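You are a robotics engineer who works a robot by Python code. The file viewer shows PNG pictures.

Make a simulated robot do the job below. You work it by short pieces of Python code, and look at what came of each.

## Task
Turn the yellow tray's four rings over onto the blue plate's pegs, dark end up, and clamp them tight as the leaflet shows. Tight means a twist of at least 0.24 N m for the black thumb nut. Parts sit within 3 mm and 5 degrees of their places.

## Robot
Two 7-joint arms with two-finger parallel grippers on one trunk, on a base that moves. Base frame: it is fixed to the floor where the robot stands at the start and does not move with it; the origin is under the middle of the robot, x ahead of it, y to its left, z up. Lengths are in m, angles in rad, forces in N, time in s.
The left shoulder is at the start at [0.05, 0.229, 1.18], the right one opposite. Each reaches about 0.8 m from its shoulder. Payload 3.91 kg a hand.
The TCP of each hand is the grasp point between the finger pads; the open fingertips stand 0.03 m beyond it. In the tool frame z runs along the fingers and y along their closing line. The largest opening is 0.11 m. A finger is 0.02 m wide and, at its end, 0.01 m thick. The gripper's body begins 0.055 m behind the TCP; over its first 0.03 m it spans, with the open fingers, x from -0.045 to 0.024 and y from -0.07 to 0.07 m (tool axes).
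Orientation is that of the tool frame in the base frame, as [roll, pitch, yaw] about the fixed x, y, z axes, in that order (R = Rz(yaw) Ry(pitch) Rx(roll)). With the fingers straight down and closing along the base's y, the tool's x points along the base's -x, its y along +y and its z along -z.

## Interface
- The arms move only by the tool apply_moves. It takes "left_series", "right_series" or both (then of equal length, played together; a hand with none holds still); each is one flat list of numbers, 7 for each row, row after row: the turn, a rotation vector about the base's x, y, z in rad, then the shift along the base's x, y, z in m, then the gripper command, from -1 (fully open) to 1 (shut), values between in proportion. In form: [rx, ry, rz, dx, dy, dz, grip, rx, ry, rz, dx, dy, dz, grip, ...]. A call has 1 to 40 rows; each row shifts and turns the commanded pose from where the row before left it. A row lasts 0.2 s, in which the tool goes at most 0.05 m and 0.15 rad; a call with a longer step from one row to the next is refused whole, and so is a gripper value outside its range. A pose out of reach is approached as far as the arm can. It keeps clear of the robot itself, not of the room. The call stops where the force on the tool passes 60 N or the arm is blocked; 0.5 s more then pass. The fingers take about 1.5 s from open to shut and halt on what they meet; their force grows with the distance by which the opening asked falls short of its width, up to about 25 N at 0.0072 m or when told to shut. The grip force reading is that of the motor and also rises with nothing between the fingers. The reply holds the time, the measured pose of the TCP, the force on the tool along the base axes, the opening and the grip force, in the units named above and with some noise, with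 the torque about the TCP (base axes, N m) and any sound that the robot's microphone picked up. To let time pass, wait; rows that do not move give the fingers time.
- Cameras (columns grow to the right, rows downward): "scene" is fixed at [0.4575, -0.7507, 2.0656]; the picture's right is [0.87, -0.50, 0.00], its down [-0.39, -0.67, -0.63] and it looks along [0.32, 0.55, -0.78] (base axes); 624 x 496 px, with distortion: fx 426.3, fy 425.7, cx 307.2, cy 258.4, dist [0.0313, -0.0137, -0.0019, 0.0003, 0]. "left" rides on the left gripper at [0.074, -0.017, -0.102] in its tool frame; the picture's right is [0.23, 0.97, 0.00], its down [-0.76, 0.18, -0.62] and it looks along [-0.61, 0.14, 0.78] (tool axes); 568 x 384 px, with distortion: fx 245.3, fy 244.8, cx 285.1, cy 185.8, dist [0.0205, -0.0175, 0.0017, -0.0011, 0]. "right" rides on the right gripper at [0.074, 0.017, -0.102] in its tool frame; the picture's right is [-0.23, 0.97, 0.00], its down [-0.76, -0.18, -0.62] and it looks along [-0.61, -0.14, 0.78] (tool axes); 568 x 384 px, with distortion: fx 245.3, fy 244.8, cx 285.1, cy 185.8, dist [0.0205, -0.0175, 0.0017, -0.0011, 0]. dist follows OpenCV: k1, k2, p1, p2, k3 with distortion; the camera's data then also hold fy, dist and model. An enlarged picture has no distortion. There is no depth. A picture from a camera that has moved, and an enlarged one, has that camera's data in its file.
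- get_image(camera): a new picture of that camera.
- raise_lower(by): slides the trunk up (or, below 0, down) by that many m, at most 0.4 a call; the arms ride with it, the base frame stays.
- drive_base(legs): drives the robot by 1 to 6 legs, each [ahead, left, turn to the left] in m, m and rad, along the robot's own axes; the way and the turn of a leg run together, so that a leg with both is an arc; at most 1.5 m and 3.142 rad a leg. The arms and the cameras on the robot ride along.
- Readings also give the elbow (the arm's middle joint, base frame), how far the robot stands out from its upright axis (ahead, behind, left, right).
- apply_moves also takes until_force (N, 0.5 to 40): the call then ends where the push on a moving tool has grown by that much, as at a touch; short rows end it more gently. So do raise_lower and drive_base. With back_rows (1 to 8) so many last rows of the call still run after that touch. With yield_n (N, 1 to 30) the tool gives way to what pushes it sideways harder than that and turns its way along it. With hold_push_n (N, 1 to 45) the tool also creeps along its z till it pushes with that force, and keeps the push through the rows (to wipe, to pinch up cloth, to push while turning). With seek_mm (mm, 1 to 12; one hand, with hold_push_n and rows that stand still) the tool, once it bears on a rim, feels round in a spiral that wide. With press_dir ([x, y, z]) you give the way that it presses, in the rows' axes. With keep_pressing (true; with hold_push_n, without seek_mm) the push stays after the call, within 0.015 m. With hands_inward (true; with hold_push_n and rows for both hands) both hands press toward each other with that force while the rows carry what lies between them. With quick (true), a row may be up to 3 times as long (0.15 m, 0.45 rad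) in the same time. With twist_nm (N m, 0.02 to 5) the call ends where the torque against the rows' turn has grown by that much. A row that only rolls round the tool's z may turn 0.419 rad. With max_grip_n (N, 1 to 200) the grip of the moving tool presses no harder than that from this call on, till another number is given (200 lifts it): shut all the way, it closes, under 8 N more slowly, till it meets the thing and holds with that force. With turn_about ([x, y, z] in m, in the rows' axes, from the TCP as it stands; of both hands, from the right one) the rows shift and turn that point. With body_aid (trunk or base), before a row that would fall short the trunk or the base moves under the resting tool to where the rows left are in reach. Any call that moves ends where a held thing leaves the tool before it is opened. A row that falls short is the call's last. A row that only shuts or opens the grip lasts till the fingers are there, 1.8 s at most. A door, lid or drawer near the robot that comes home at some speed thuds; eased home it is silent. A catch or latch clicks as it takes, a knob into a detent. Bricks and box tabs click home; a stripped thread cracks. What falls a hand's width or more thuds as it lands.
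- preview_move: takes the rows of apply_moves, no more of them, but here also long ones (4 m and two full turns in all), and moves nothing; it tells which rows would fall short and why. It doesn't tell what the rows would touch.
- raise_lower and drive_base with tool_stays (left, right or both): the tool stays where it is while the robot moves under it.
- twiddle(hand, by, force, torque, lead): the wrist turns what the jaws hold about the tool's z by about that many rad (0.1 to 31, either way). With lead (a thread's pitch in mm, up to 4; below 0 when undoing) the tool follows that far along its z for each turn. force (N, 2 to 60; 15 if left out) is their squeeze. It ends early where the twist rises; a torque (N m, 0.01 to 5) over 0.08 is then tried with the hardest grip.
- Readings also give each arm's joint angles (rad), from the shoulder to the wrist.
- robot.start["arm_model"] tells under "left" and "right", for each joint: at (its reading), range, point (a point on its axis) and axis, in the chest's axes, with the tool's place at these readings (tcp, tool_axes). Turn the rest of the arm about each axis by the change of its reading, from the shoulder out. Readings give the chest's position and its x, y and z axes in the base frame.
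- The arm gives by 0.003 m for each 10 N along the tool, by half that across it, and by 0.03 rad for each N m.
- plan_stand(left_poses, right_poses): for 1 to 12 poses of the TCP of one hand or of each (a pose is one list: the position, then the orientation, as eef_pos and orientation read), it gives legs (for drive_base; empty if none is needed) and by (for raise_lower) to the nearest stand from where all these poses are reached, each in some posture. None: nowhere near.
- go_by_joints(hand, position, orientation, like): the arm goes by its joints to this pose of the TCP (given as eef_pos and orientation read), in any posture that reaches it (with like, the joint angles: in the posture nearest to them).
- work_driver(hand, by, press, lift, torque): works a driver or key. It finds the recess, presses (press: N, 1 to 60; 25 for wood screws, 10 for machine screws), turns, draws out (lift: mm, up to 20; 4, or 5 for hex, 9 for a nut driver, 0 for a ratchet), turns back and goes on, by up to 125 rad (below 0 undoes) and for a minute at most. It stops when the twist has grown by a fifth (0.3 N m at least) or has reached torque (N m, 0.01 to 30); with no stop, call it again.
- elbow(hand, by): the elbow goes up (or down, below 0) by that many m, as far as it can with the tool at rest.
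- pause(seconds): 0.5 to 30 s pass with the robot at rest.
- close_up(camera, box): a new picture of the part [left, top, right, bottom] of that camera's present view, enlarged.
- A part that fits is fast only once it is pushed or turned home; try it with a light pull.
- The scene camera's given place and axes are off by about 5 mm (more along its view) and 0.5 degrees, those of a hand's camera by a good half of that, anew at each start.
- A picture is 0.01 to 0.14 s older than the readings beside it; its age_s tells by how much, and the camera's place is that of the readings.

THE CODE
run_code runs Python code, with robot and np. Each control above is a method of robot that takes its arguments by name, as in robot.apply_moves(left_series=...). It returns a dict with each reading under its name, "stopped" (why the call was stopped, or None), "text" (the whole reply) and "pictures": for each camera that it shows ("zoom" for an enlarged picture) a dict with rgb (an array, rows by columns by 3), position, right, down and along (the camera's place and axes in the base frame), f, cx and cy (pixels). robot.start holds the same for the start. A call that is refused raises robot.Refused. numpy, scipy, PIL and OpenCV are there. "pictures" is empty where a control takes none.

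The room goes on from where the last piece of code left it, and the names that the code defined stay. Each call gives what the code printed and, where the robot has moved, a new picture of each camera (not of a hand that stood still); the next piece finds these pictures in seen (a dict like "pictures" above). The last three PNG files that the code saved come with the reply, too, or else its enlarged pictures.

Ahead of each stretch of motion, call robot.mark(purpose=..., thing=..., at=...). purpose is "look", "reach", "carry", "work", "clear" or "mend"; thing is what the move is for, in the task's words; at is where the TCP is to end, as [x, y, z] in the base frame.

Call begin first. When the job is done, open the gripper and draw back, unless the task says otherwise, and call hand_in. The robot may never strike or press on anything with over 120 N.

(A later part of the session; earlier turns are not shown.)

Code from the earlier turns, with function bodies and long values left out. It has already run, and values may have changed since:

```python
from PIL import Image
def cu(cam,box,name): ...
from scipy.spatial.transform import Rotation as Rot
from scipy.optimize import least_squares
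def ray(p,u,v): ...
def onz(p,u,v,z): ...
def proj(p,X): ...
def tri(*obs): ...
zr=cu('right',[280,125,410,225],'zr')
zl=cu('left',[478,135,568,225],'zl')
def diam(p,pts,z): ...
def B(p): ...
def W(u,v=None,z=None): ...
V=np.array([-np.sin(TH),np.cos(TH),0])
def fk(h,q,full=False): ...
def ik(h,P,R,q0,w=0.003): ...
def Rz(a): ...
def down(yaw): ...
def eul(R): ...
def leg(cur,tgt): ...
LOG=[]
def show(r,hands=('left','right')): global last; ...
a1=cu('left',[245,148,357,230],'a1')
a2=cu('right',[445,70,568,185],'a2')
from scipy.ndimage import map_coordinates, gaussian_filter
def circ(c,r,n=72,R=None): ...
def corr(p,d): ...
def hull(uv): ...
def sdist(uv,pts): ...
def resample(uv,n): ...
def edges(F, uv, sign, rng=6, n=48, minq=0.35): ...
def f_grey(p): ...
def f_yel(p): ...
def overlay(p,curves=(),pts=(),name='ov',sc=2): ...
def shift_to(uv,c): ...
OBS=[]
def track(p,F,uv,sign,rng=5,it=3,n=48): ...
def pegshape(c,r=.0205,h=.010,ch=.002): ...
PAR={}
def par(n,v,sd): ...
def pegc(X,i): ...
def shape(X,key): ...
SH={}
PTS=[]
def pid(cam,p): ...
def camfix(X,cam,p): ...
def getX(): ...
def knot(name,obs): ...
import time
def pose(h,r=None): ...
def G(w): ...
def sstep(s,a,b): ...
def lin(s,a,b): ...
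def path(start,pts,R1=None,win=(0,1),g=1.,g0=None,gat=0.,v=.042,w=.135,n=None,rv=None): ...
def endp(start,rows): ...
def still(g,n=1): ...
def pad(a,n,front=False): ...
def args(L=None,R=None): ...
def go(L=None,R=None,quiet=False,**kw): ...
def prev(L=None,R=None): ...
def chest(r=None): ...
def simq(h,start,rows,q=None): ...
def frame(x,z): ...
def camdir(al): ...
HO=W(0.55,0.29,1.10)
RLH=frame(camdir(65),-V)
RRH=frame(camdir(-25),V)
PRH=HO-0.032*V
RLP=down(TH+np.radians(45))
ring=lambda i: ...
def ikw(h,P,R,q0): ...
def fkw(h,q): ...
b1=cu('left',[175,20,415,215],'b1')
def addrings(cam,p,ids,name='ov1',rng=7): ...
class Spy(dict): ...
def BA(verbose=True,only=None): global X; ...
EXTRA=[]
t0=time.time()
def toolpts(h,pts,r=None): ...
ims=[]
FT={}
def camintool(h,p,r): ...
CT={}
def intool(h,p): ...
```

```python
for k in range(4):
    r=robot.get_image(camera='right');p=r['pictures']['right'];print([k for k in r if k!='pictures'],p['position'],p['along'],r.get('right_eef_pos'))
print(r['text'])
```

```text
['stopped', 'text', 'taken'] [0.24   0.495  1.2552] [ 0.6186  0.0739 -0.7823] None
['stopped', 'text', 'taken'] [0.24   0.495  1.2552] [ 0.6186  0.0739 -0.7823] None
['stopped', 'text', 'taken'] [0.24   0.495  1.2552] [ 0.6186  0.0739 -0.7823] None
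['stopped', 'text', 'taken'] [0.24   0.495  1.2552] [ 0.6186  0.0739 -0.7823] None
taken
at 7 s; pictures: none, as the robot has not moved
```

```python
GR=0.0195   # TCP above the ring's top face
tg=ring(1)+[0,0,GR]
sl=pose('left')
L1=path(sl,[tg+[0,0,.035],tg],RLP,g=G(.067),n=8)
L1=np.vstack([L1,still(G(.067),1),still(1.,5)])
PLH=HO+GR*V
R1=path(pose('right'),[PRH-.045*V],RRH,g=G(.070),v=.045,w=.142)
print(len(L1),len(R1));prev(L1,R1)
robot.mark(purpose='reach',thing='first ring',at=tg.tolist())
r=go(L1,R1);print('target',B(tg),B(PRH-.045*V))
c1=cu('left',[180,60,400,230],'c1')
```

```text
14 18
every row is in reach
t 10.8 stopped None
left B [0.6554 0.6155 0.9383] ori [-3.139, 0.007, -1.953] F [-0.2, 0.2, 0.6] M [-0.01, 0.0, 0.01] open 0.0543 gf 24.7 
   q [1.285, 1.012, -1.33, 1.55, -1.728, 1.56, -1.78] elbow [0.393  0.7626 1.1359]
right B [0.5496 0.2118 1.1012] ori [-1.568, -1.13, 0.402] F [-0.3, 0.0, 0.7] M [0.0, -0.04, 0.02] open 0.07 gf 0.0 
   q [0.862, 0.89, -0.937, 1.916, -0.565, 0.791, -0.876] elbow [ 0.3288 -0.1789  1.0558]
  >> ["left joints allow a turn about the tool's z of: [1.222, -4.712]", "right joints allow a turn about the tool's z of: [5.061, -2.618]"]
target [0.6556 0.6131 0.9383] [0.55  0.213 1.1  ]
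at 11 s; pictures: scene, right, left, c1.png
```

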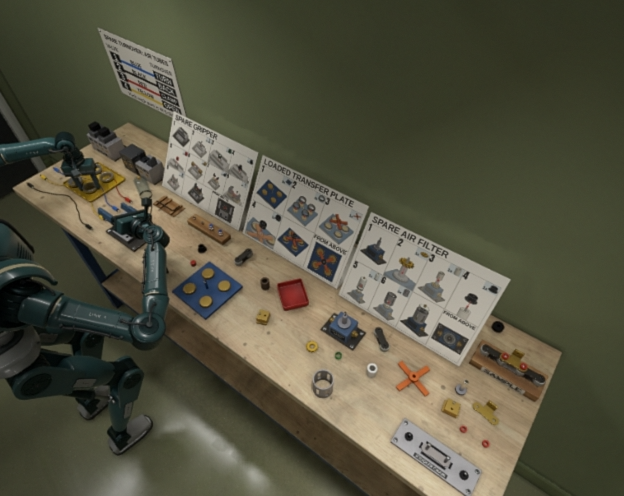

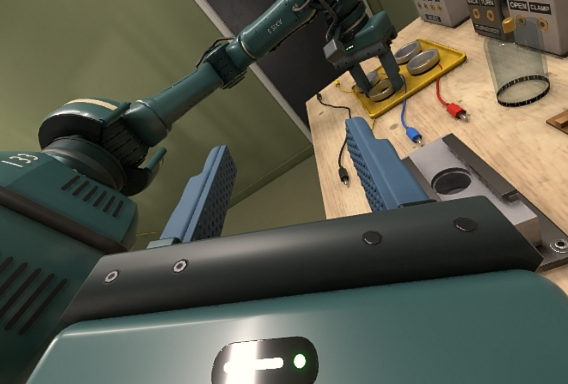

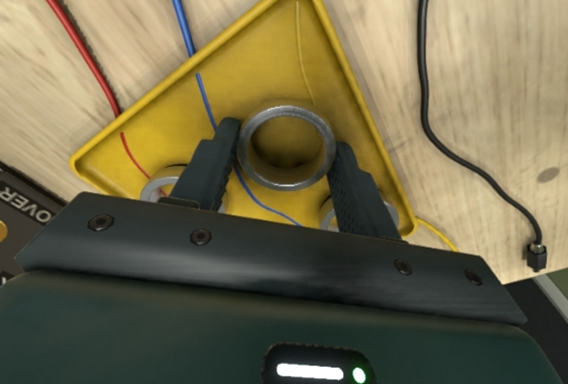

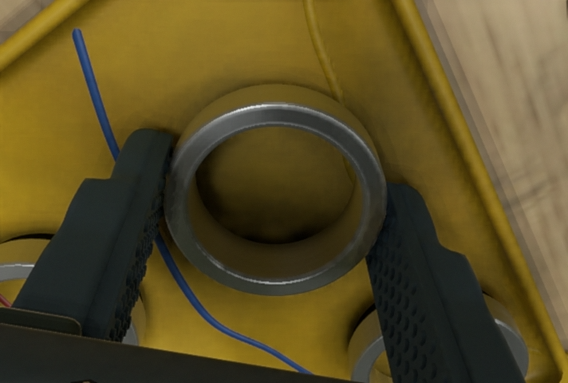

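```python
def pose_cam(h,p):
    M=np.stack([p['right'],p['down'],p['along']],1);u_,s_,vt=np.linalg.svd(M);M=u_@vt
    R=M@CT[h][1].T;return np.array(p['position'])-R@CT[h][0],R
for h in('left','right'):
    P,R=pose_cam(h,seen[h]);P2,R2=pose(h);print(h,B(P),B(P2),Rot.from_matrix(R@R2.T).as_rotvec(),camintool(h,seen[h],last)[0])
def fitring(h,p,z0,F=None,radii=None,signs=(1,-1),name='ov1',tilt=False,rng=8):
    q=corr(intool(h,p),X['cam_'+h]);F=f_grey(p) if F is None else F;radii=radii or (X['ro'][0],X['ri'][0]);x=np.array([0,0,z0,0,0.])
    cv=lambda x,r_:proj(q,circ(x[:3],r_,120,Rot.from_rotvec([x[3],x[4],0]).as_matrix()))
    for it in range(3):
        Es=[edges(F,cv(x,r_),sg,rng if it==0 else 4,64) for r_,sg in zip(radii,signs)]
        s=least_squares(lambda x:np.concatenate([sdist(cv(x,r_),E) for r_,E in zip(radii,Es)]+[x[3:]*(10 if tilt else 3000)]),x,loss='soft_l1',f_scale=.7,x_scale=[.001]*3+[.01]*2);x=s.x
    overlay(p,[cv(x,r_) for r_ in radii],Es,name);print('ring in',h,x,'rms',np.sqrt(np.median(s.fun**2)));return x
fitring('left',c1,GR);fitring('left',c1,GR,tilt=True)
P,R=pose('left');print('expected',R.T@(ring(1)-P));P,R=pose_cam('left',c1);print('expected cam',R.T@(ring(1)-P))
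```

```text
left [0.6564 0.614  0.9389] [0.6554 0.6155 0.9383] [0.0004 0.0029 0.0015] [ 0.0724 -0.0186 -0.1038]
right [0.547  0.2123 1.1003] [0.5496 0.2118 1.1012] [ 0.0001  0.0009 -0.0007] [ 0.0728  0.0159 -0.1032]
ring in left [ 0.0001  0.0001  0.0201  0.     -0.    ] rms 0.3964036047377535
ring in left [ 0.0002  0.0002  0.02    0.015  -0.0016] rms 0.4007181189718949
expected [ 0.0017 -0.0018  0.0195]
expected cam [ 0.0013 -0.0001  0.0201]
at 11 s; pictures: ov1.png
```

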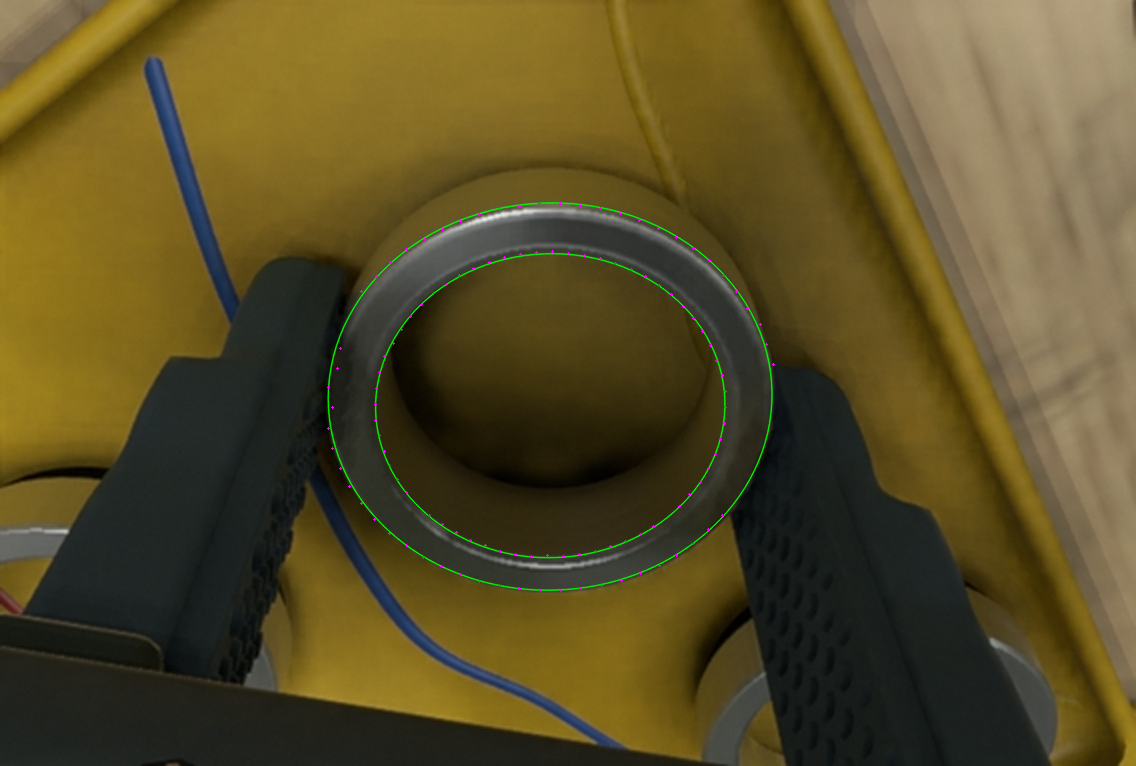

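```python
CS={'left':[],'right':[]}
for h,lst in (('left',[(robot.start['pictures']['left'],robot.start),(a1,LOG[0]),(b1,LOG[1]),(c1,LOG[2])]),('right',[(robot.start['pictures']['right'],robot.start),(a2,LOG[0]),(FT['right',0],LOG[1]),(seen['right'],LOG[2])])):
    for p,r in lst: CS[h].append(camintool(h,p,r))
PIC={'left':c1,'right':seen['right']}
_go=go
def grab(hands=('left','right')):
    for h in hands:
        PIC[h]=robot.get_image(camera=h)['pictures'][h];CS[h].append(camintool(h,PIC[h],last))
def go(L=None,R=None,**kw):
    r=_go(L,R,**kw);grab()
    for h,x in(('left',L),('right',R)):
        if x is not None: print('  ',h,'by camera',B(pose_cam(h,PIC[h])[0]))
    return r
def cur(h): return pose_cam(h,PIC[h])
sl=cur('left');PLH=HO+.020*V
L2=path(sl,[sl[0]+[0,0,.09],W(.58,.50,1.10),PLH],RLH,win=(.1,.92),g=1.,v=.045,w=.14)
print(len(L2));prev(L2)
robot.mark(purpose='carry',thing='first ring',at=PLH.tolist())
r=go(L2);print('target',B(PLH))
for h in CS: print(h,np.array([t for t,M in CS[h]]).mean(0),np.array([t for t,M in CS[h]]).std(0))
```

```text
15
every row is in reach
t 14.3 stopped None
left B [0.5481 0.3127 1.1001] ori [-1.567, -0.439, -2.741] F [-0.2, 0.8, -1.7] M [0.04, 0.02, 0.0] open 0.0543 gf 24.8 
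   q [0.848, 0.906, -0.967, 2.03, -0.654, 0.585, -2.375] elbow [0.3785 0.745  1.052 ]
  >> ["left joints allow a turn about the tool's z of: [1.047, -6.283]"]
   left by camera [0.5486 0.3107 1.1021]
target [0.55 0.31 1.1 ]
left [ 0.0723 -0.0173 -0.1029] [0.0002 0.0011 0.0009]
right [ 0.074   0.017  -0.1035] [0.0011 0.0014 0.0002]
at 14 s; pictures: scene, left
```

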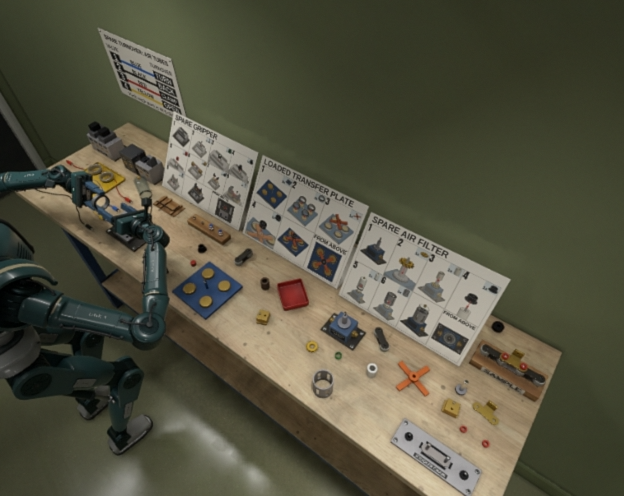

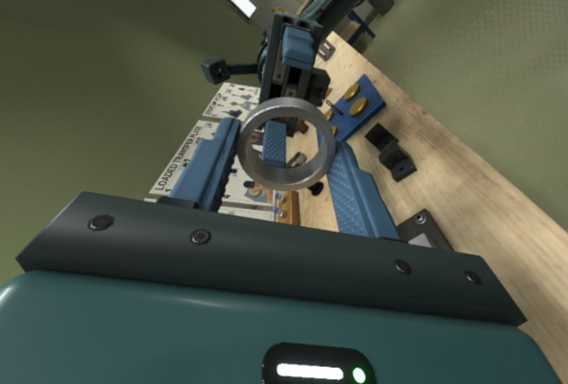

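```python
d1=cu('right',[200,50,370,180],'d1')
d2=cu('left',[200,70,400,210],'d2')
PL,RL=cur('left');PR,RR=cur('right')
cW=PL+RL@[0,0,.0201];print('ring in right tool',RR.T@(cW-PR),RR.T@RL[:,2],RR.T@RL[:,1])
q=corr(d1,X['cam_right'])
overlay(d1,[proj(q,circ(PL+RL@[0,0,.0201+dz],r_,90,RL)) for dz,r_ in((0,.0274),(.0115,.0274),(.0165,.0255),(.0165,.0216))],name='ov1')
```

```text
ring in right tool [0.0024 0.0006 0.0779] [ 0.0007 -0.0059 -1.    ] [-1.      0.0015 -0.0007]
at 14 s; pictures: d1.png, d2.png, ov1.png
```

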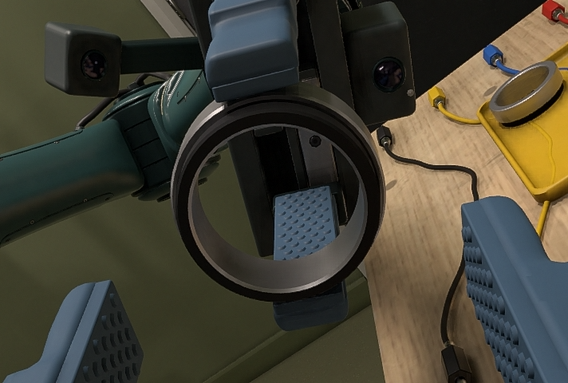

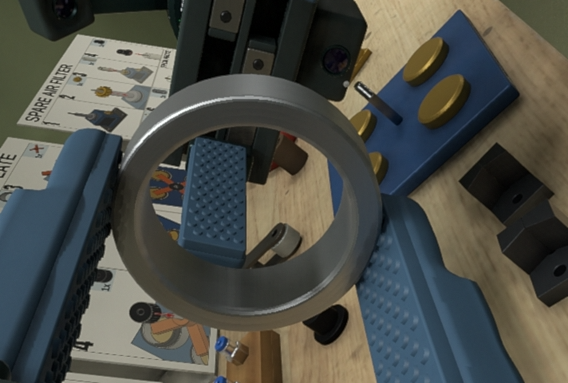

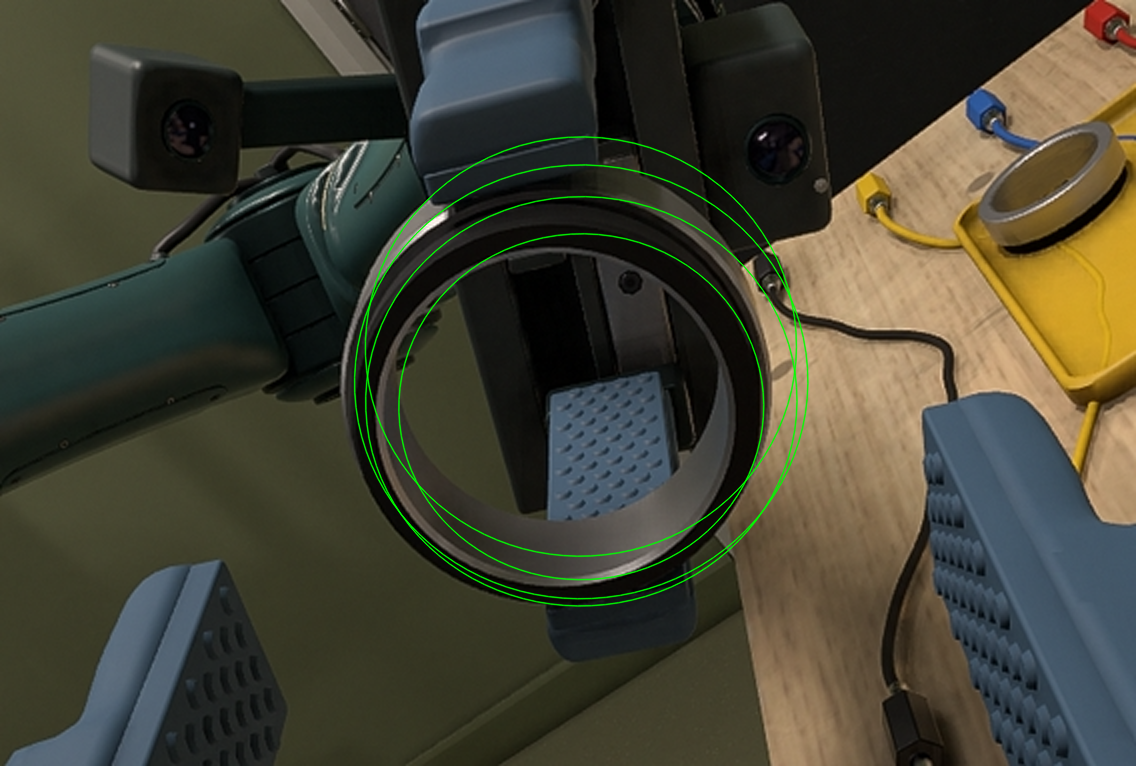

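```python
for l in LOG: print(l['time_s'],B(l['left_eef_pos']),B(l['right_eef_pos']),l['right_orientation'],l['chest position'],l['robot x, y, heading'])
for h in CS:
    for t,M in CS[h]: print(h,t,Rot.from_matrix(M).as_rotvec())
print(B(d1['position']),B(PIC['right']['position']),B(seen['left']['position']),B(d2['position']))
for h in('left','right'):
    for l in LOG:
        c,Rc=chest(l);P,R=fk(h,np.array(l[h+'_joint angles']));print(h,B(c+Rc@P)-B(l[h+'_eef_pos']))
```

```text
3.4 [0.4455 0.5753 1.1927] [0.489  0.3367 1.1523] [3.141, 0.001, -2.795] [0.0126, 0.3235, 1.1799] [0.0159, 0.3248, 0.347]
6.9 [0.6536 0.6135 1.0056] [0.4895 0.3386 1.1518] [-3.141, 0.0, -2.792] [0.0127, 0.3253, 1.1824] [0.0159, 0.325, 0.347]
10.8 [0.6554 0.6155 0.9383] [0.5496 0.2118 1.1012] [-1.568, -1.13, 0.402] [0.013, 0.3251, 1.181] [0.0159, 0.325, 0.347]
14.3 [0.5481 0.3127 1.1001] [0.5496 0.2123 1.101 ] [-1.571, -1.13, 0.406] [0.0131, 0.3252, 1.1809] [0.0158, 0.325, 0.347]
left [ 0.0722 -0.0163 -0.1034] [-0.5683 -0.4504  1.2882]
left [ 0.072  -0.0164 -0.1028] [-0.5681 -0.4509  1.2871]
left [ 0.0724 -0.0164 -0.1032] [-0.5665 -0.451   1.2866]
left [ 0.0724 -0.0186 -0.1038] [-0.5697 -0.4479  1.2868]
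left [ 0.0725 -0.0186 -0.1012] [-0.5684 -0.4484  1.2881]
right [ 0.0754  0.0164 -0.1038] [-0.4779 -0.6043  1.725 ]
right [ 0.0739  0.0194 -0.1037] [-0.4764 -0.6024  1.7208]
right [ 0.075   0.0177 -0.1034] [-0.478  -0.6025  1.725 ]
right [ 0.0728  0.0159 -0.1032] [-0.4769 -0.6025  1.7246]
right [ 0.0728  0.0158 -0.1033] [-0.4765 -0.6021  1.7236]
[0.595  0.109  1.1601] [0.595  0.109  1.1601] [0.4906 0.4142 1.1474] [0.4906 0.4142 1.1474]
left [-0.0004 -0.0004  0.0009]
left [-0.0003  0.0016  0.0005]
left [0.     0.0001 0.0013]
left [ 0.0006 -0.0005  0.0009]
right [-0.0004 -0.0002  0.0002]
right [ 0.0003 -0.0004  0.0016]
right [ 0.0004 -0.0005 -0.0001]
right [ 0.0008 -0.0009  0.0004]
at 14 s; pictures: none, as the robot has not moved
```

```python
par('ct_left',[0,0,0],.002);par('ct_right',[0,0,0],.002)
def tcam(h,p,X_=None):
    X_=X if X_ is None else X_
    q=corr(intool(h,p),X_['cam_'+h]);q['position']=q['position']+X_['ct_'+h];return q
EXTRA.clear()
for h,j,near,far in [('left',0,(310,116),(311,312)),('left',1,(240,96),(161,252)),('right',0,(321,105),(400,258)),('right',1,(200,124),(198,311))]:
    w=LOG[1][h+'_opening']/2;sy=(-1,1)[j]
    for sx,uv in ((1,near),(-1,far)):
        EXTRA.append(lambda X,p=FT[h,j],h=h,sx=sx,sy=sy,w=w,uv=uv:(proj(tcam(h,p,X),[sx*X['tip'][0],sy*(w+X['tip'][2]),X['tip'][1]])[0]-uv)/4.)
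def addpegs(cam,p,ids,name='ov2',rng=7,mask=None):
    F=f_yel(p);ps=[];pc=camfix(X,cam,p);cs=[]
    for i in ids:
        uv=proj(pc,shape(X,('peg',i)));cs.append(resample(uv,80)[0])
        E=track(p,F,uv,1,rng=rng)
        if mask is not None: E=E[mask(E)]
        ps.append(E)
        if len(E)>12: OBS.append((cam,p,('peg',i),E))
    overlay(p,cs,ps,name)
d3=cu('left',[315,72,395,142],'d3')
addpegs('left',d3,[0,1],rng=12)
BA(2)
d4=cu('right',[238,72,328,162],'d4')
q=dict(d4);q['rgb']=(255*(d4['rgb']/255.)**.5).astype(np.uint8);overlay(q,name='ov1')
```

```text
cam_left [-0.0013  0.0019  0.0033  0.0042 -0.0001 -0.0018] +- [0.0007 0.0006 0.0007 0.0011 0.001  0.001 ]
cam_right [-0.0031  0.0023  0.0013 -0.0032  0.002   0.0029] +- [0.0007 0.0007 0.0006 0.0014 0.001  0.0009]
cam_scene [ 0.0051 -0.0044 -0.0033  0.0007 -0.0035  0.0076] +- [0.002  0.0016 0.0026 0.001  0.0011 0.0008]
ring0 [0.3187 0.8895] +- [0.0006 0.0006]
ring1 [0.3617 0.8219] +- [0.0006 0.0006]
ring2 [0.4344 0.8548] +- [0.0007 0.0006]
ring3 [0.4046 0.9294] +- [0.0007 0.0007]
ringz [0.9215] +- [0.0007]
ro [0.0273] +- [0.]
ri [0.0216] +- [0.]
plate [0.5798 0.122  0.3443] +- [0.0009 0.0008 0.0012]
pegz [0.9247] +- [0.0006]
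pegd [0.0401] +- [0.0001]
pegr [0.0209] +- [0.0001]
pegh [0.0097] +- [0.0003]
pegc [0.0017] +- [0.0003]
zt [0.9001] +- [0.0007]
k1 [0.5095 0.0574] +- [0.001 0.001]
k2 [0.3825 0.7076] +- [0.0008 0.001 ]
k3 [0.3837 1.001 ] +- [0.0008 0.0012]
studz [0.9626] +- [0.0007]
n_left_0.120_0.664_1.296 [-0.      0.0001 -0.0002 -0.0005 -0.0002  0.0004] +- [0.0003 0.0003 0.0003 0.0006 0.0006 0.0006]
n_right_0.240_0.496_1.256 [-0.0004 -0.      0.      0.     -0.0008  0.0001] +- [0.0003 0.0003 0.0003 0.0006 0.0006 0.0006]
n_left_0.216_0.284_1.296 [-0.0001 -0.0001  0.      0.0002 -0.0003 -0.0002] +- [0.0003 0.0003 0.0003 0.0006 0.0006 0.0006]
n_right_0.272_0.080_1.256 [ 0.0004  0.0001 -0.     -0.0001  0.0008 -0.0001] +- [0.0003 0.0003 0.0003 0.0006 0.0007 0.0007]
n_left_0.348_0.748_1.108 [-0.      0.0001  0.0003 -0.      0.0002 -0.0002] +- [0.0003 0.0003 0.0003 0.0007 0.0007 0.0006]
tip [0.0095 0.0297 0.0004] +- [0.0002 0.0006 0.0004]
ct_left [0.0014 0.0005 0.0014] +- [0.0008 0.0006 0.0011]
ct_right [0.0003 0.0011 0.0024] +- [0.0008 0.0007 0.0011]
n_left_0.288_0.572_1.148 [ 0.0001 -0.     -0.0001  0.0003  0.0003  0.    ] +- [0.0003 0.0003 0.0003 0.0007 0.0007 0.0007]
rms [0.3 0.2 0.3 0.2 0.3 0.2 0.2 0.3 0.3 0.2 0.4 0.2 0.3 0.4 0.5 0.3 0.4 0.4 0.4 0.2 0.2 0.2 0.3 0.2 0.4 0.3 0.2 0.2 0.2 0.3 0.3 0.2 0.3 0.3 0.2 0.3 0.4
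 0.3 0.2 0.3 0.3 0.3 0.2 0.3 0.4 0.5 0.3 0.2 0.1 0.1 0.1 0.2 0.5 0.7 0.2 0.5 0.  0.5 0.5 0.1 0.4 0.  0.1]
at 14 s; pictures: ov2.png, d4.png, ov1.png
```

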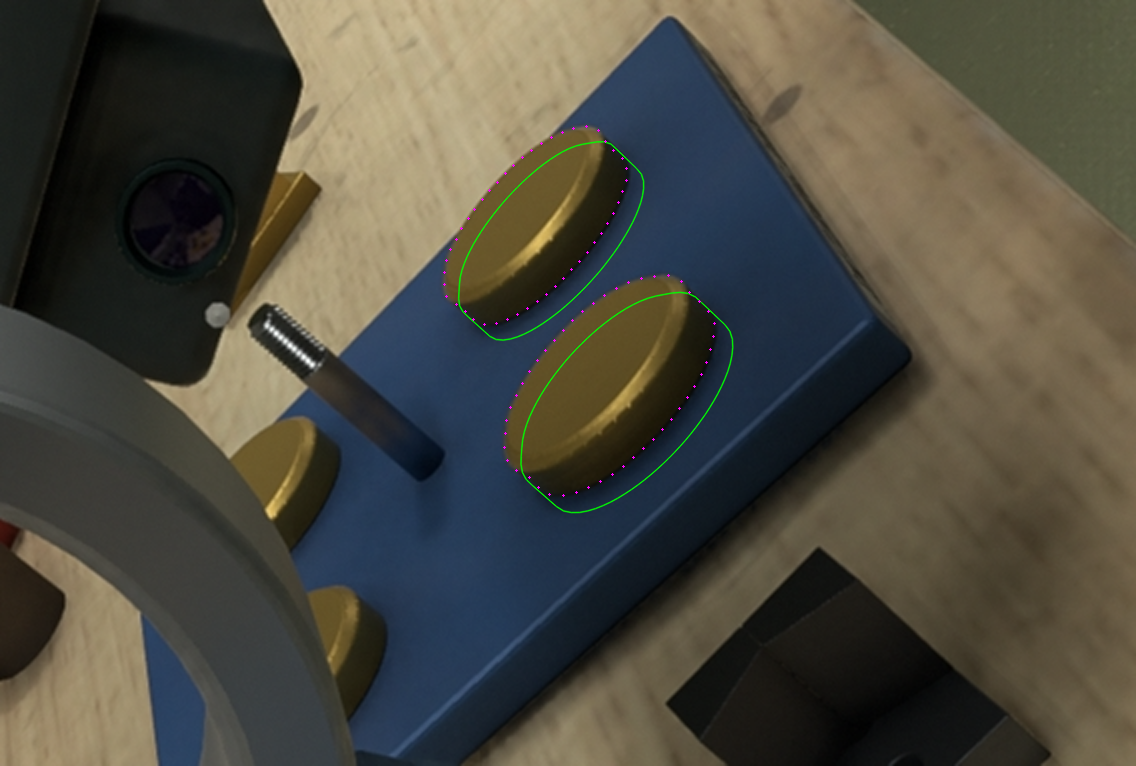

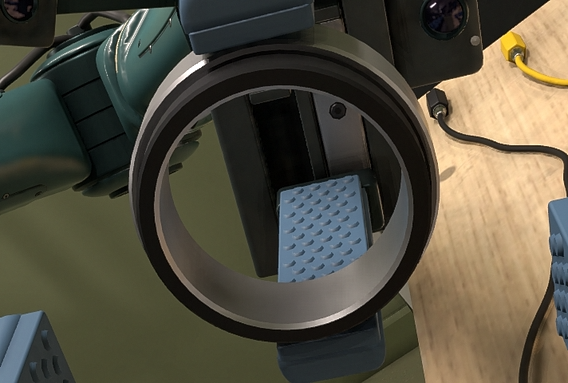

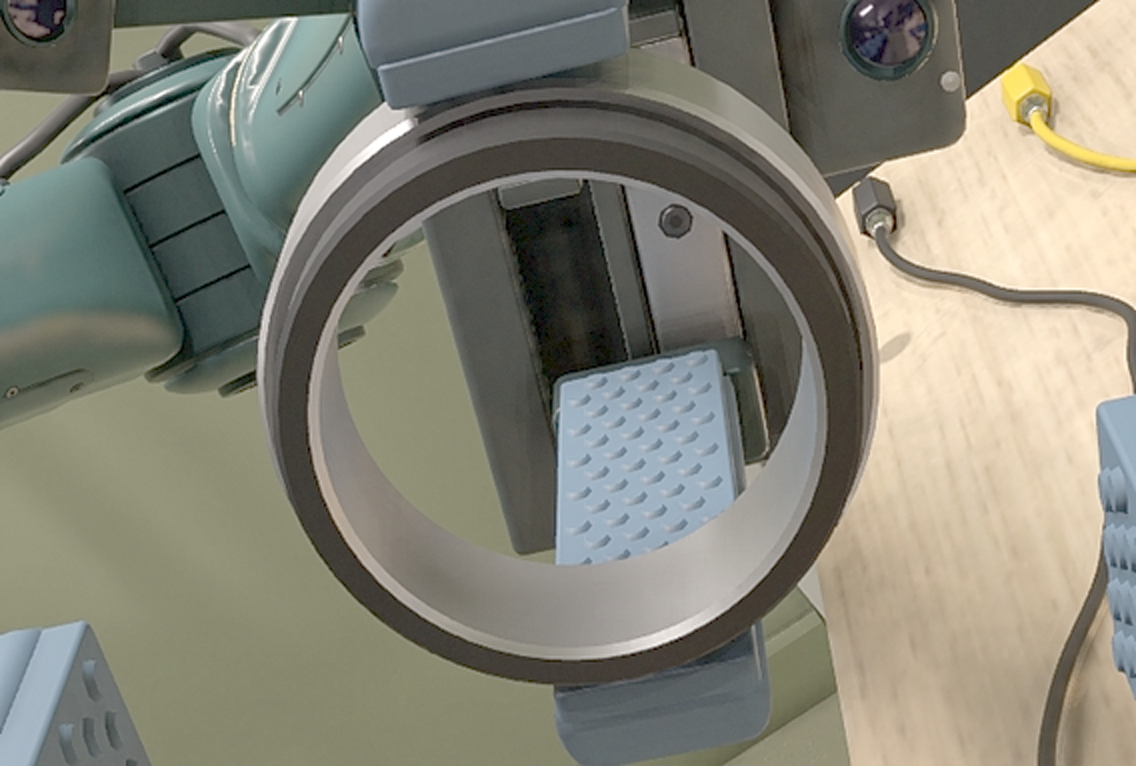

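```python
def cur(h,p=None):
    P,R=pose_cam(h,p or PIC[h]);return P-R@X['ct_'+h],R
def f_lum(p,s=.7): return np.log(gaussian_filter(p['rgb'].astype(float).mean(2),s)+8)
PL,RL=cur('left');PR,RR=cur('right')
def fitring(h,p,x0,F,radii,signs,dzs=None,name='ov1',tilt=False,rng=8,zsd=None,extra=(),ok=None):
    q=tcam(h,p);x=np.r_[x0,0,0.];dzs=dzs or [0]*len(radii)
    def cv(x,r_,dz):
        R_=Rot.from_rotvec([x[3],x[4],0]).as_matrix();return proj(q,circ(x[:3]+R_[:,2]*dz,r_,120,R_))
    for it in range(3):
        Es=[edges(F,cv(x,r_,dz),sg,rng if it==0 else 4,72) for r_,sg,dz in zip(radii,signs,dzs)]
        if ok: Es=[E[ok(E)] for E in Es]
        s=least_squares(lambda x:np.concatenate([sdist(cv(x,r_,dz),E) for r_,E,dz in zip(radii,Es,dzs)]+[x[3:]*(10 if tilt else 3000),[(x[2]-x0[2])/(zsd or 1)]]),x,loss='soft_l1',f_scale=.7,x_scale=[.001]*3+[.01]*2);x=s.x
    overlay(p,[cv(x,r_,dz) for r_,dz in list(zip(radii,dzs))+list(extra)],Es,name);print('circle in',h,x*1000,'rms',np.sqrt(np.median(s.fun**2)));return x
xl=fitring('left',c1,[0,0,.02],f_grey(c1),(X['ro'][0],X['ri'][0]),(1,-1),name=None)
cW=PL+RL@xl[:3];pr=RR.T@(cW-PR);print('silver face in right tool, by poses',pr)
for r1 in(.0215,.022,.0225):
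    x=fitring('right',d4,pr-[0,0,.0165],f_lum(d4),(r1,),(1,),rng=14,name=None)
xr=fitring('right',d4,pr-[0,0,.0165],f_lum(d4),(.022,),(1,),rng=14,extra=[(.0274,.0055),(.0274,.0155),(.0212,.0155)])
```

```text
circle in left [ 0.9869  0.1052 18.5965  0.0505 -0.0014] rms 0.4231928553809881
silver face in right tool, by poses [0.003  0.0021 0.0831]
circle in right [ 3.1295  0.4658 66.0733 -0.0055 -0.0085] rms 1.0729990090431443
circle in right [ 3.535   1.1624 64.539  -0.0048 -0.0049] rms 1.4175403403355331
circle in right [ 5.4173  2.7792 60.4797  0.0018  0.0015] rms 1.2477419133215297
circle in right [ 3.535   1.1624 64.539  -0.0048 -0.0049] rms 1.4175403403355331
at 14 s; pictures: ov1.png
```

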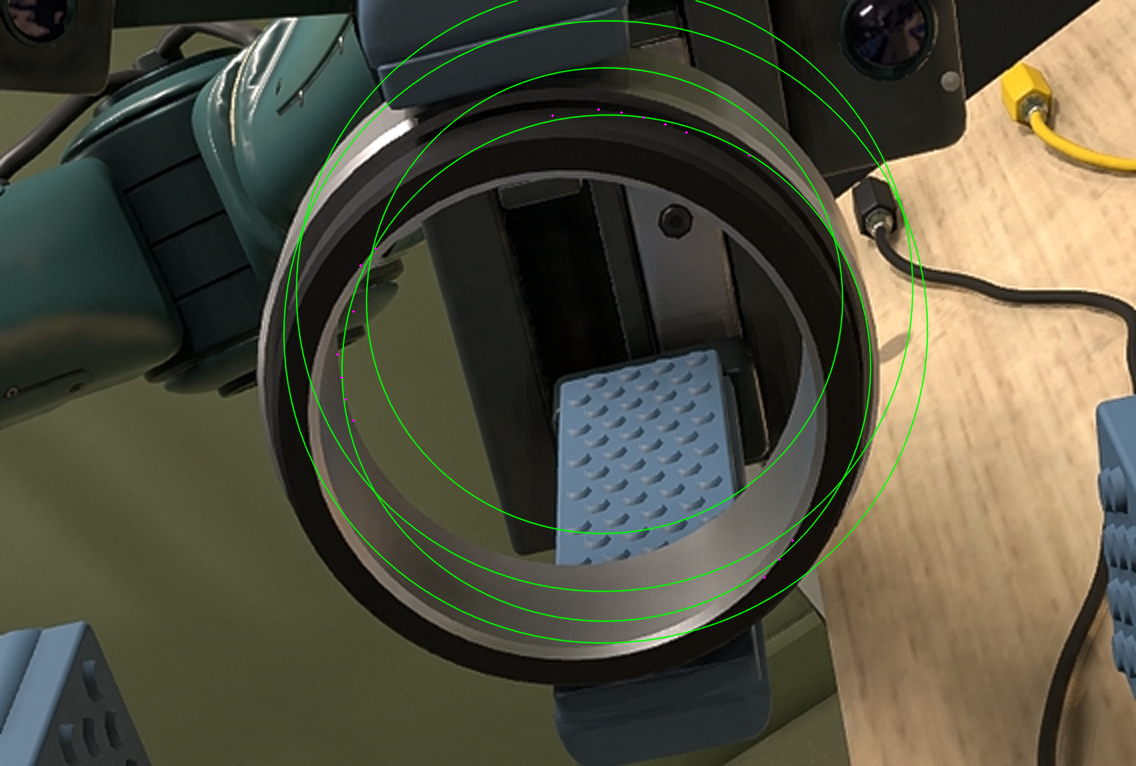

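```python
x0=onz(tcam('right',d4),283.5,207.5,.064);print(x0)
for r1 in(.0215,.022,.0225):
    x=fitring('right',d4,x0,f_lum(d4),(r1,),(1,),rng=10,name=None)
xr=fitring('right',d4,x0,f_lum(d4),(.0222,),(1,),rng=10,extra=[(.0274,.0055),(.0274,.0155),(.0212,.0155)])
PLr,RLr=pose('left');PRr,RRr=pose('right');print('by readings',RRr.T@(PLr+RLr@[0,0,.0195]-PRr))
print(tcam('left',c1)['position'],tcam('right',d4)['position'],CT['left'][0],CT['right'][0])
```

```text
[ 0.0021 -0.0025  0.064 ]
circle in right [ 1.8334 -2.5358 60.9752 -0.0331 -0.0034] rms 0.20877499084335227
circle in right [ 0.1739 -2.9517 64.7565 -0.0331 -0.0034] rms 0.20886903459326334
circle in right [-1.4856 -3.3676 68.5378 -0.0331 -0.0034] rms 0.20867781116231754
circle in right [-0.4899 -3.1181 66.269  -0.0331 -0.0034] rms 0.20883927534210045
by readings [-0.0014 -0.001   0.0809]
[ 0.0698 -0.0164 -0.1004] [ 0.0732  0.0153 -0.1016] [ 0.0722 -0.0164 -0.1032] [ 0.0748  0.0178 -0.1036]
at 14 s; pictures: ov1.png
```

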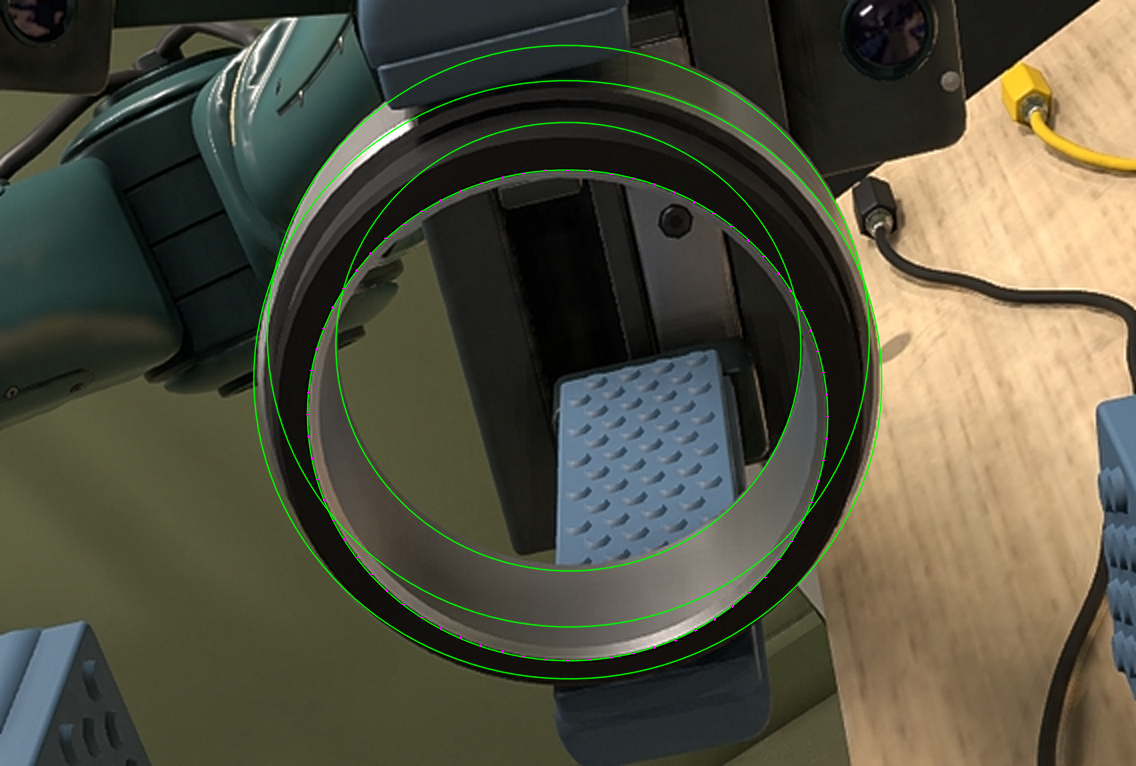

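```python
d5=cu('left',[180,60,400,230],'d5')
q=tcam('left',d5)
im=[overlay(p,[proj(q,circ(xl[:3],r_,90)) for r_ in(.0273,.0216)],name=None,sc=2)[120:680,200:950] for p in(c1,d5)]
Image.fromarray(np.hstack(im)).save('ov1.png')
```

```text
at 14 s; pictures: d5.png, ov1.png
```

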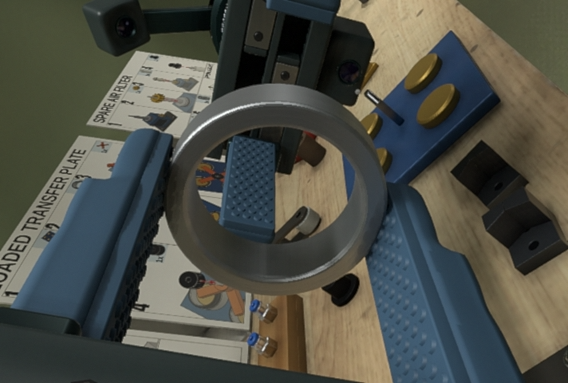

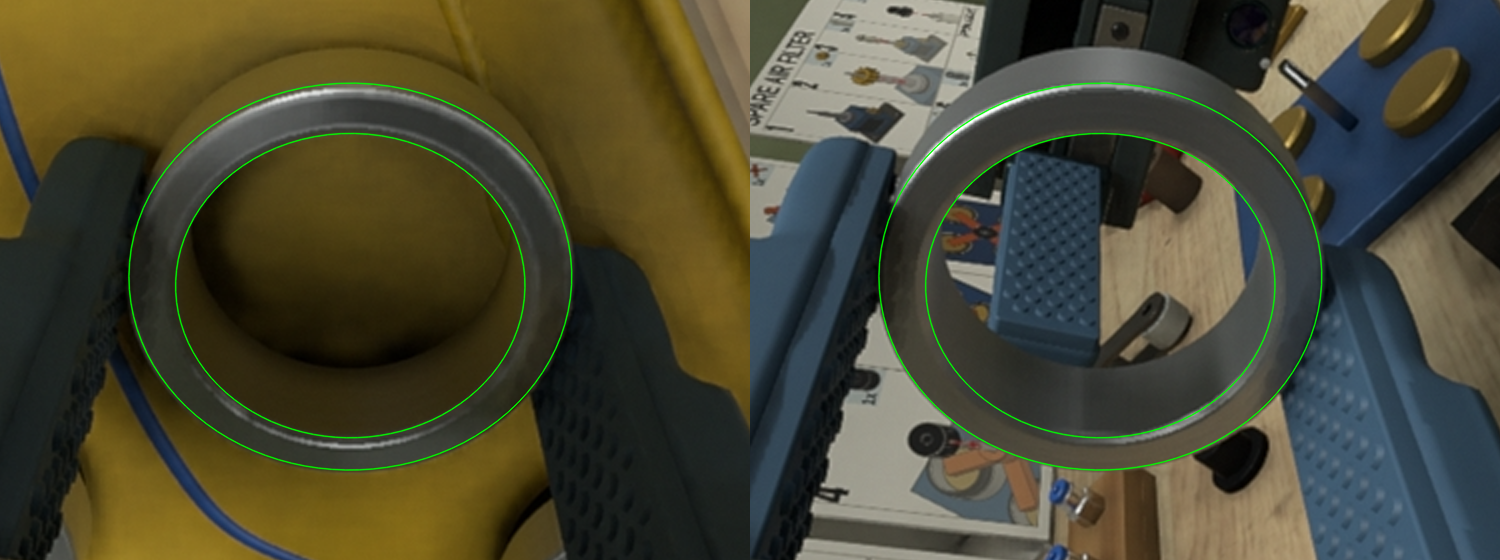

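```python
NOM={'left':np.array([.074,-.017,-.102]),'right':np.array([.074,.017,-.102])}
for h in NOM: CT[h]=(NOM[h],Rot.from_matrix(np.array([M for t,M in CS[h]])).mean().as_matrix())
DEL={}
def reg(h,p,r,fix=0):
    P,R=pose(h,r);M=np.stack([p['right'],p['down'],p['along']],1);u_,s_,vt=np.linalg.svd(M);M=u_@vt
    Rc_=M@CT[h][1].T
    DEL[pid(h,p)]=(np.array(p['position'])-Rc_@NOM[h]-(P+fix),Rot.from_matrix(Rc_@R.T).as_rotvec())
reg('left',zl,robot.start);reg('right',zr,robot.start);reg('left',a1,LOG[0],np.array([.0003,.0015,0]));reg('right',a2,LOG[0],np.array([.0003,.0015,0]))
reg('left',b1,LOG[1]);reg('left',c1,LOG[2]);reg('left',d3,LOG[3]);reg('right',d4,LOG[3])
for k,v in DEL.items(): print(k,B(v[0])*1000,B(v[1])*1000)
par('alpha',.5,1.)
for n in('ct_left','ct_right'): par(n,[0,0,0],.0003)
for n in list(PAR):
    if n.startswith('n_'): PAR[n][2]=np.array([.0005]*3+[.001]*3)
def truecam(X,cam,p):
    # nominal camera pose on the true hand
    if cam=='scene': return p
    n=pid(cam,p);q=corr(p,X[n] if n in X else np.zeros(6))
    if n in DEL: q['position']=q['position']-(1-X['alpha'][0])*DEL[n][0]
    return q
def camfix(X,cam,p): return corr(truecam(X,cam,p),X['cam_'+cam])
def tpose(X,h,p):
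    P,R=pose_cam(h,truecam(X,h,p));return P-R@X['ct_'+h],R
# the held ring, seen by both hands
par('held',[0,0,.0195],.005);par('r1',.0224,.0005);par('rh',.0165,.0007)
def heldc(X,p,dz,r_):
    P,R=tpose(X,'left',p);return circ(P+R@(X['held']+[0,0,dz]),r_,90,R)
SH['hd']=lambda X,key:heldc(X,d3,X['rh'][0],X['r1'][0])
SH['hs']=lambda X,key:heldc(X,c1,0,X[key[1]][0])
q=tcam('right',d4);E=edges(f_lum(d4),proj(q,circ(xr[:3],.0222,120)),1,4,72);E=E[abs(sdist(proj(q,circ(xr[:3],.0222,120)),E))<1.5];OBS.append(('right',d4,('hd',),E))
q=tcam('left',c1)
for key,sg in(('ro',1),('ri',-1)):
    E=track(c1,f_grey(c1),proj(q,circ(xl[:3],X[key][0],120)),sg,rng=10);OBS.append(('left',c1,('hs',key),E))
EXTRA.append(lambda X:np.array([(tpose(X,'left',c1)[0][2]-X['held'][2]-X['ringz'][0])/.0004]))
BA(2);BA(False)
```

```text
n_left_0.216_0.284_1.296 [ 1.918  -0.1688  1.4656] [-0.2133 -0.3562 -0.9737]
n_right_0.272_0.080_1.256 [-1.4586 -0.1864  1.8875] [-0.6132 -1.1412 -1.5201]
n_left_0.120_0.664_1.296 [ 1.2471 -0.8754  0.8811] [-0.7774 -0.7357 -0.1518]
n_right_0.240_0.496_1.256 [-0.6816  1.1778  1.641 ] [-1.1831  0.6589  2.8046]
n_left_0.348_0.748_1.108 [0.8589 1.3765 1.1729] [-1.4478 -1.4946  0.1693]
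n_left_0.348_0.748_1.040 [1.9788 0.1488 1.7829] [1.0634 1.5288 1.2157]
n_left_0.288_0.572_1.148 [ 1.9199 -0.8298  0.7683] [ 0.5513 -0.247  -1.2492]
n_right_0.504_0.336_1.160 [-1.5846 -1.2215 -0.52  ] [ 0.7654 -0.3389 -0.3093]
cam_left [-0.0005  0.0023  0.0033  0.0041 -0.0012 -0.0008] +- [0.0004 0.0004 0.0006 0.0012 0.001  0.0011]
cam_right [-0.0013  0.0009  0.0003 -0.0023  0.0019  0.0035] +- [0.0004 0.0005 0.0006 0.0015 0.0012 0.0011]
cam_scene [-0.0003 -0.0043  0.0027  0.0005 -0.0031  0.0085] +- [0.0018 0.0017 0.0027 0.0011 0.0011 0.0009]
ring0 [0.3176 0.8888] +- [0.0005 0.0006]
ring1 [0.3604 0.8213] +- [0.0005 0.0005]
ring2 [0.4329 0.854 ] +- [0.0005 0.0006]
ring3 [0.4033 0.9284] +- [0.0006 0.0006]
ringz [0.9214] +- [0.0006]
ro [0.0273] +- [0.]
ri [0.0215] +- [0.]
plate [0.5769 0.1242 0.3437] +- [0.0007 0.0006 0.0013]
pegz [0.9246] +- [0.0007]
pegd [0.0399] +- [0.0001]
pegr [0.0208] +- [0.0001]
pegh [0.0097] +- [0.0003]
pegc [0.0018] +- [0.0003]
zt [0.9002] +- [0.0008]
k1 [0.507  0.0599] +- [0.0008 0.0008]
k2 [0.381  0.7072] +- [0.0007 0.001 ]
k3 [0.3825 0.9998] +- [0.0007 0.0012]
studz [0.9624] +- [0.0008]
n_left_0.120_0.664_1.296 [-0.0006 -0.0001 -0.      0.0002 -0.0011  0.0004] +- [0.0004 0.0004 0.0004 0.0008 0.0008 0.0008]
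n_right_0.240_0.496_1.256 [-0.0008  0.0002  0.     -0.0003 -0.0008  0.0003] +- [0.0004 0.0004 0.0004 0.0009 0.0009 0.0009]
n_left_0.216_0.284_1.296 [ 0.0001 -0.0001 -0.0001  0.0005  0.0002 -0.0002] +- [0.0004 0.0004 0.0005 0.0008 0.0008 0.0009]
n_right_0.272_0.080_1.256 [ 0.0002 -0.0002 -0.0002  0.0002  0.0004 -0.0003] +- [0.0005 0.0004 0.0004 0.0009 0.0009 0.0009]
n_left_0.348_0.748_1.108 [ 0.0003  0.0004  0.0007 -0.0002  0.0006 -0.0002] +- [0.0004 0.0004 0.0004 0.0009 0.0009 0.0008]
tip [0.0096 0.0297 0.0007] +- [0.0002 0.0005 0.0003]
ct_left [-0.      0.0001  0.    ] +- [0.0003 0.0003 0.0003]
ct_right [-0.     -0.0001  0.0001] +- [0.0003 0.0003 0.0003]
n_left_0.288_0.572_1.148 [-0.0001 -0.0003 -0.0004  0.     -0.0001  0.0002] +- [0.0004 0.0004 0.0005 0.0009 0.0009 0.001 ]
alpha [0.1891] +- [0.1824]
held [ 0.0016 -0.0001  0.0174] +- [0.0004 0.0002 0.0006]
r1 [0.0224] +- [0.0001]
rh [0.0165] +- [0.0007]
n_right_0.504_0.336_1.160 [ 0.0003  0.      0.     -0.      0.0002  0.0001] +- [0.0003 0.0003 0.0003 0.0007 0.0007 0.0007]
n_left_0.348_0.748_1.040 [-0.      0.     -0.0001 -0.     -0.     -0.    ] +- [0.0003 0.0003 0.0003 0.0007 0.0007 0.0007]
rms [0.3 0.2 0.3 0.2 0.3 0.2 0.2 0.2 0.3 0.2 0.4 0.2 0.3 0.4 0.5 0.3 0.4 0.4 0.4 0.2 0.2 0.2 0.3 0.2 0.4 0.3 0.2 0.2 0.2 0.2 0.3 0.2 0.3 0.3 0.2 0.3 0.4
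 0.3 0.2 0.3 0.3 0.3 0.2 0.3 0.2 0.6 0.4 0.4 0.5 0.3 0.1 0.1 0.1 0.1 0.2 0.5 0.7 0.2 0.6 0.1 0.7 0.5 0.1 0.3 0.2 0.2 0.3]
rms [0.3 0.2 0.3 0.2 0.3 0.2 0.2 0.2 0.3 0.2 0.4 0.2 0.3 0.4 0.5 0.3 0.4 0.4 0.4 0.2 0.2 0.2 0.3 0.2 0.4 0.3 0.2 0.2 0.2 0.2 0.3 0.2 0.3 0.3 0.2 0.3 0.4
 0.3 0.2 0.3 0.3 0.3 0.2 0.3 0.2 0.6 0.4 0.4 0.5 0.3 0.1 0.1 0.1 0.1 0.2 0.5 0.7 0.2 0.6 0.1 0.7 0.5 0.1 0.3 0.2 0.2 0.3]
at 14 s; pictures: none, as the robot has not moved
```

```python
def grab(hands=('left','right')):
    for h in hands:
        PIC[h]=robot.get_image(camera=h)['pictures'][h];reg(h,PIC[h],last)
def cur(h):
    P,R=pose(h);P2,R2=pose_cam(h,PIC[h]);return P+0.15*(P2-P),Rot.from_matrix(np.array([R,R2])).mean().as_matrix()
def go(L=None,R=None,**kw):
    r=_go(L,R,**kw);grab();return r
xr=fitring('right',d4,xr[:3],f_lum(d4),(X['r1'][0],),(1,),rng=6,name=None)
HR=.032   # silver face in the right tool when held
sr=cur('right');d=sr[1]@(xr[:3]+[0,0,X['rh'][0]-HR]);print(B(d))
lat=d-sr[1][:,2]*(d@sr[1][:,2])
R2=path(sr,[sr[0]+lat+(d-lat)*.3,sr[0]+d],None,g=G(.070),n=5)
R2=np.vstack([R2,still(G(.070)),still(1.)])
prev(None,R2)
robot.mark(purpose='reach',thing='first ring, held out by the left hand',at=(sr[0]+d).tolist())
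r=go(None,R2);show(r,['left'])
e1=cu('right',[170,60,400,230],'e1')
```

```text
circle in right [-0.6319 -3.1329 67.0113 -0.0345 -0.    ] rms 0.21284333691340862
[-0.0031  0.0515  0.0008]
every row is in reach
t 16.7 stopped None
right B [0.5472 0.2657 1.1014] ori [-1.569, -1.13, 0.404] F [-0.9, -0.9, -0.1] M [0.03, 0.0, -0.01] open 0.0541 gf 25.1 
   q [0.929, 0.771, -1.028, 1.934, -0.672, 0.66, -0.792] elbow [ 0.3616 -0.1529  1.0505]
  >> ["right joints allow a turn about the tool's z of: [5.061, -2.618]"]
t 16.7 stopped None
left B [0.5484 0.3133 1.0997] ori [-1.568, -0.44, -2.74] F [0.0, 0.4, -1.7] M [0.04, 0.01, 0.01] open 0.0543 gf 25.3 
   q [0.846, 0.906, -0.965, 2.03, -0.656, 0.586, -2.375] elbow [0.3764 0.7433 1.0528]
at 17 s; pictures: scene, right, e1.png
```

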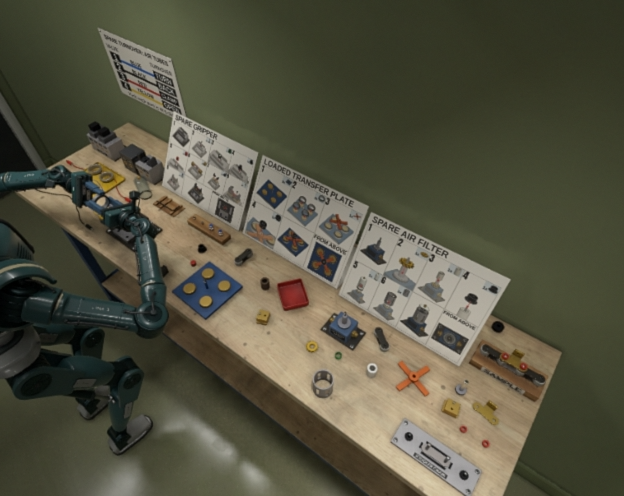

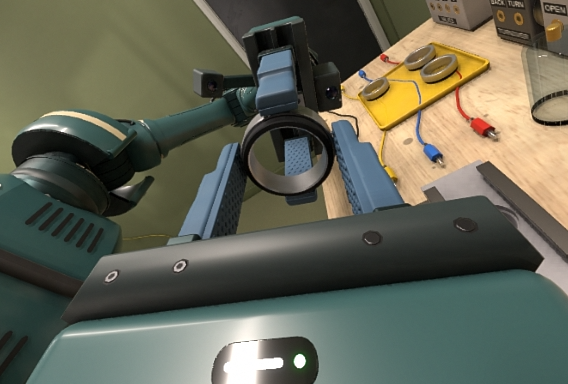

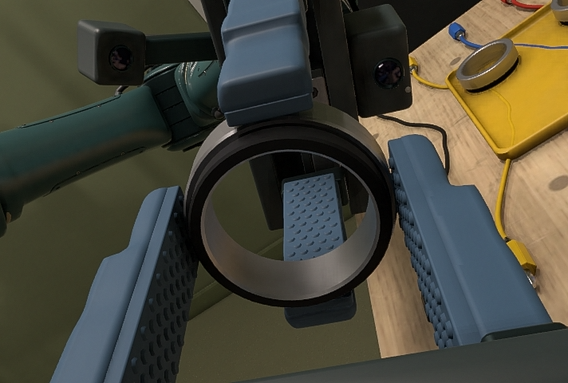

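```python
xh=fitring('right',e1,[0,0,.0155],f_lum(e1),(X['r1'][0],),(1,),rng=12,name='ov1')
sc=lambda p:camfix(X,'scene',p)
def vert(p,foot,top,z0=.9):
    F=onz(p,*foot,z0);o,d=ray(p,*top);t=((F-o)[:2]@d[:2])/(d[:2]@d[:2]);T=o+t*d;return B(F),B(T)
f1=cu('scene',[100,130,180,205],'f1')
f2=cu('right',[350,0,568,150],'f2')
for uv in [(86,15),(527,78),(410,372),(45,326)]: print(B(onz(camfix(X,'left',a1),*uv,0.909)))
for i in range(4): print(B(ring(i)))
```

```text
circle in right [-1.0926 -0.1773 13.2917 -0.0257  0.0061] rms 0.168130414654172
[0.6053 0.5543 0.909 ]
[0.6036 0.7315 0.909 ]
[0.7794 0.7337 0.909 ]
[0.7784 0.5531 0.909 ]
[0.6421 0.6918 0.9214]
[0.6548 0.6129 0.9214]
[0.7343 0.6144 0.9214]
[0.7364 0.6944 0.9214]
at 17 s; pictures: ov1.png, f1.png, f2.png
```

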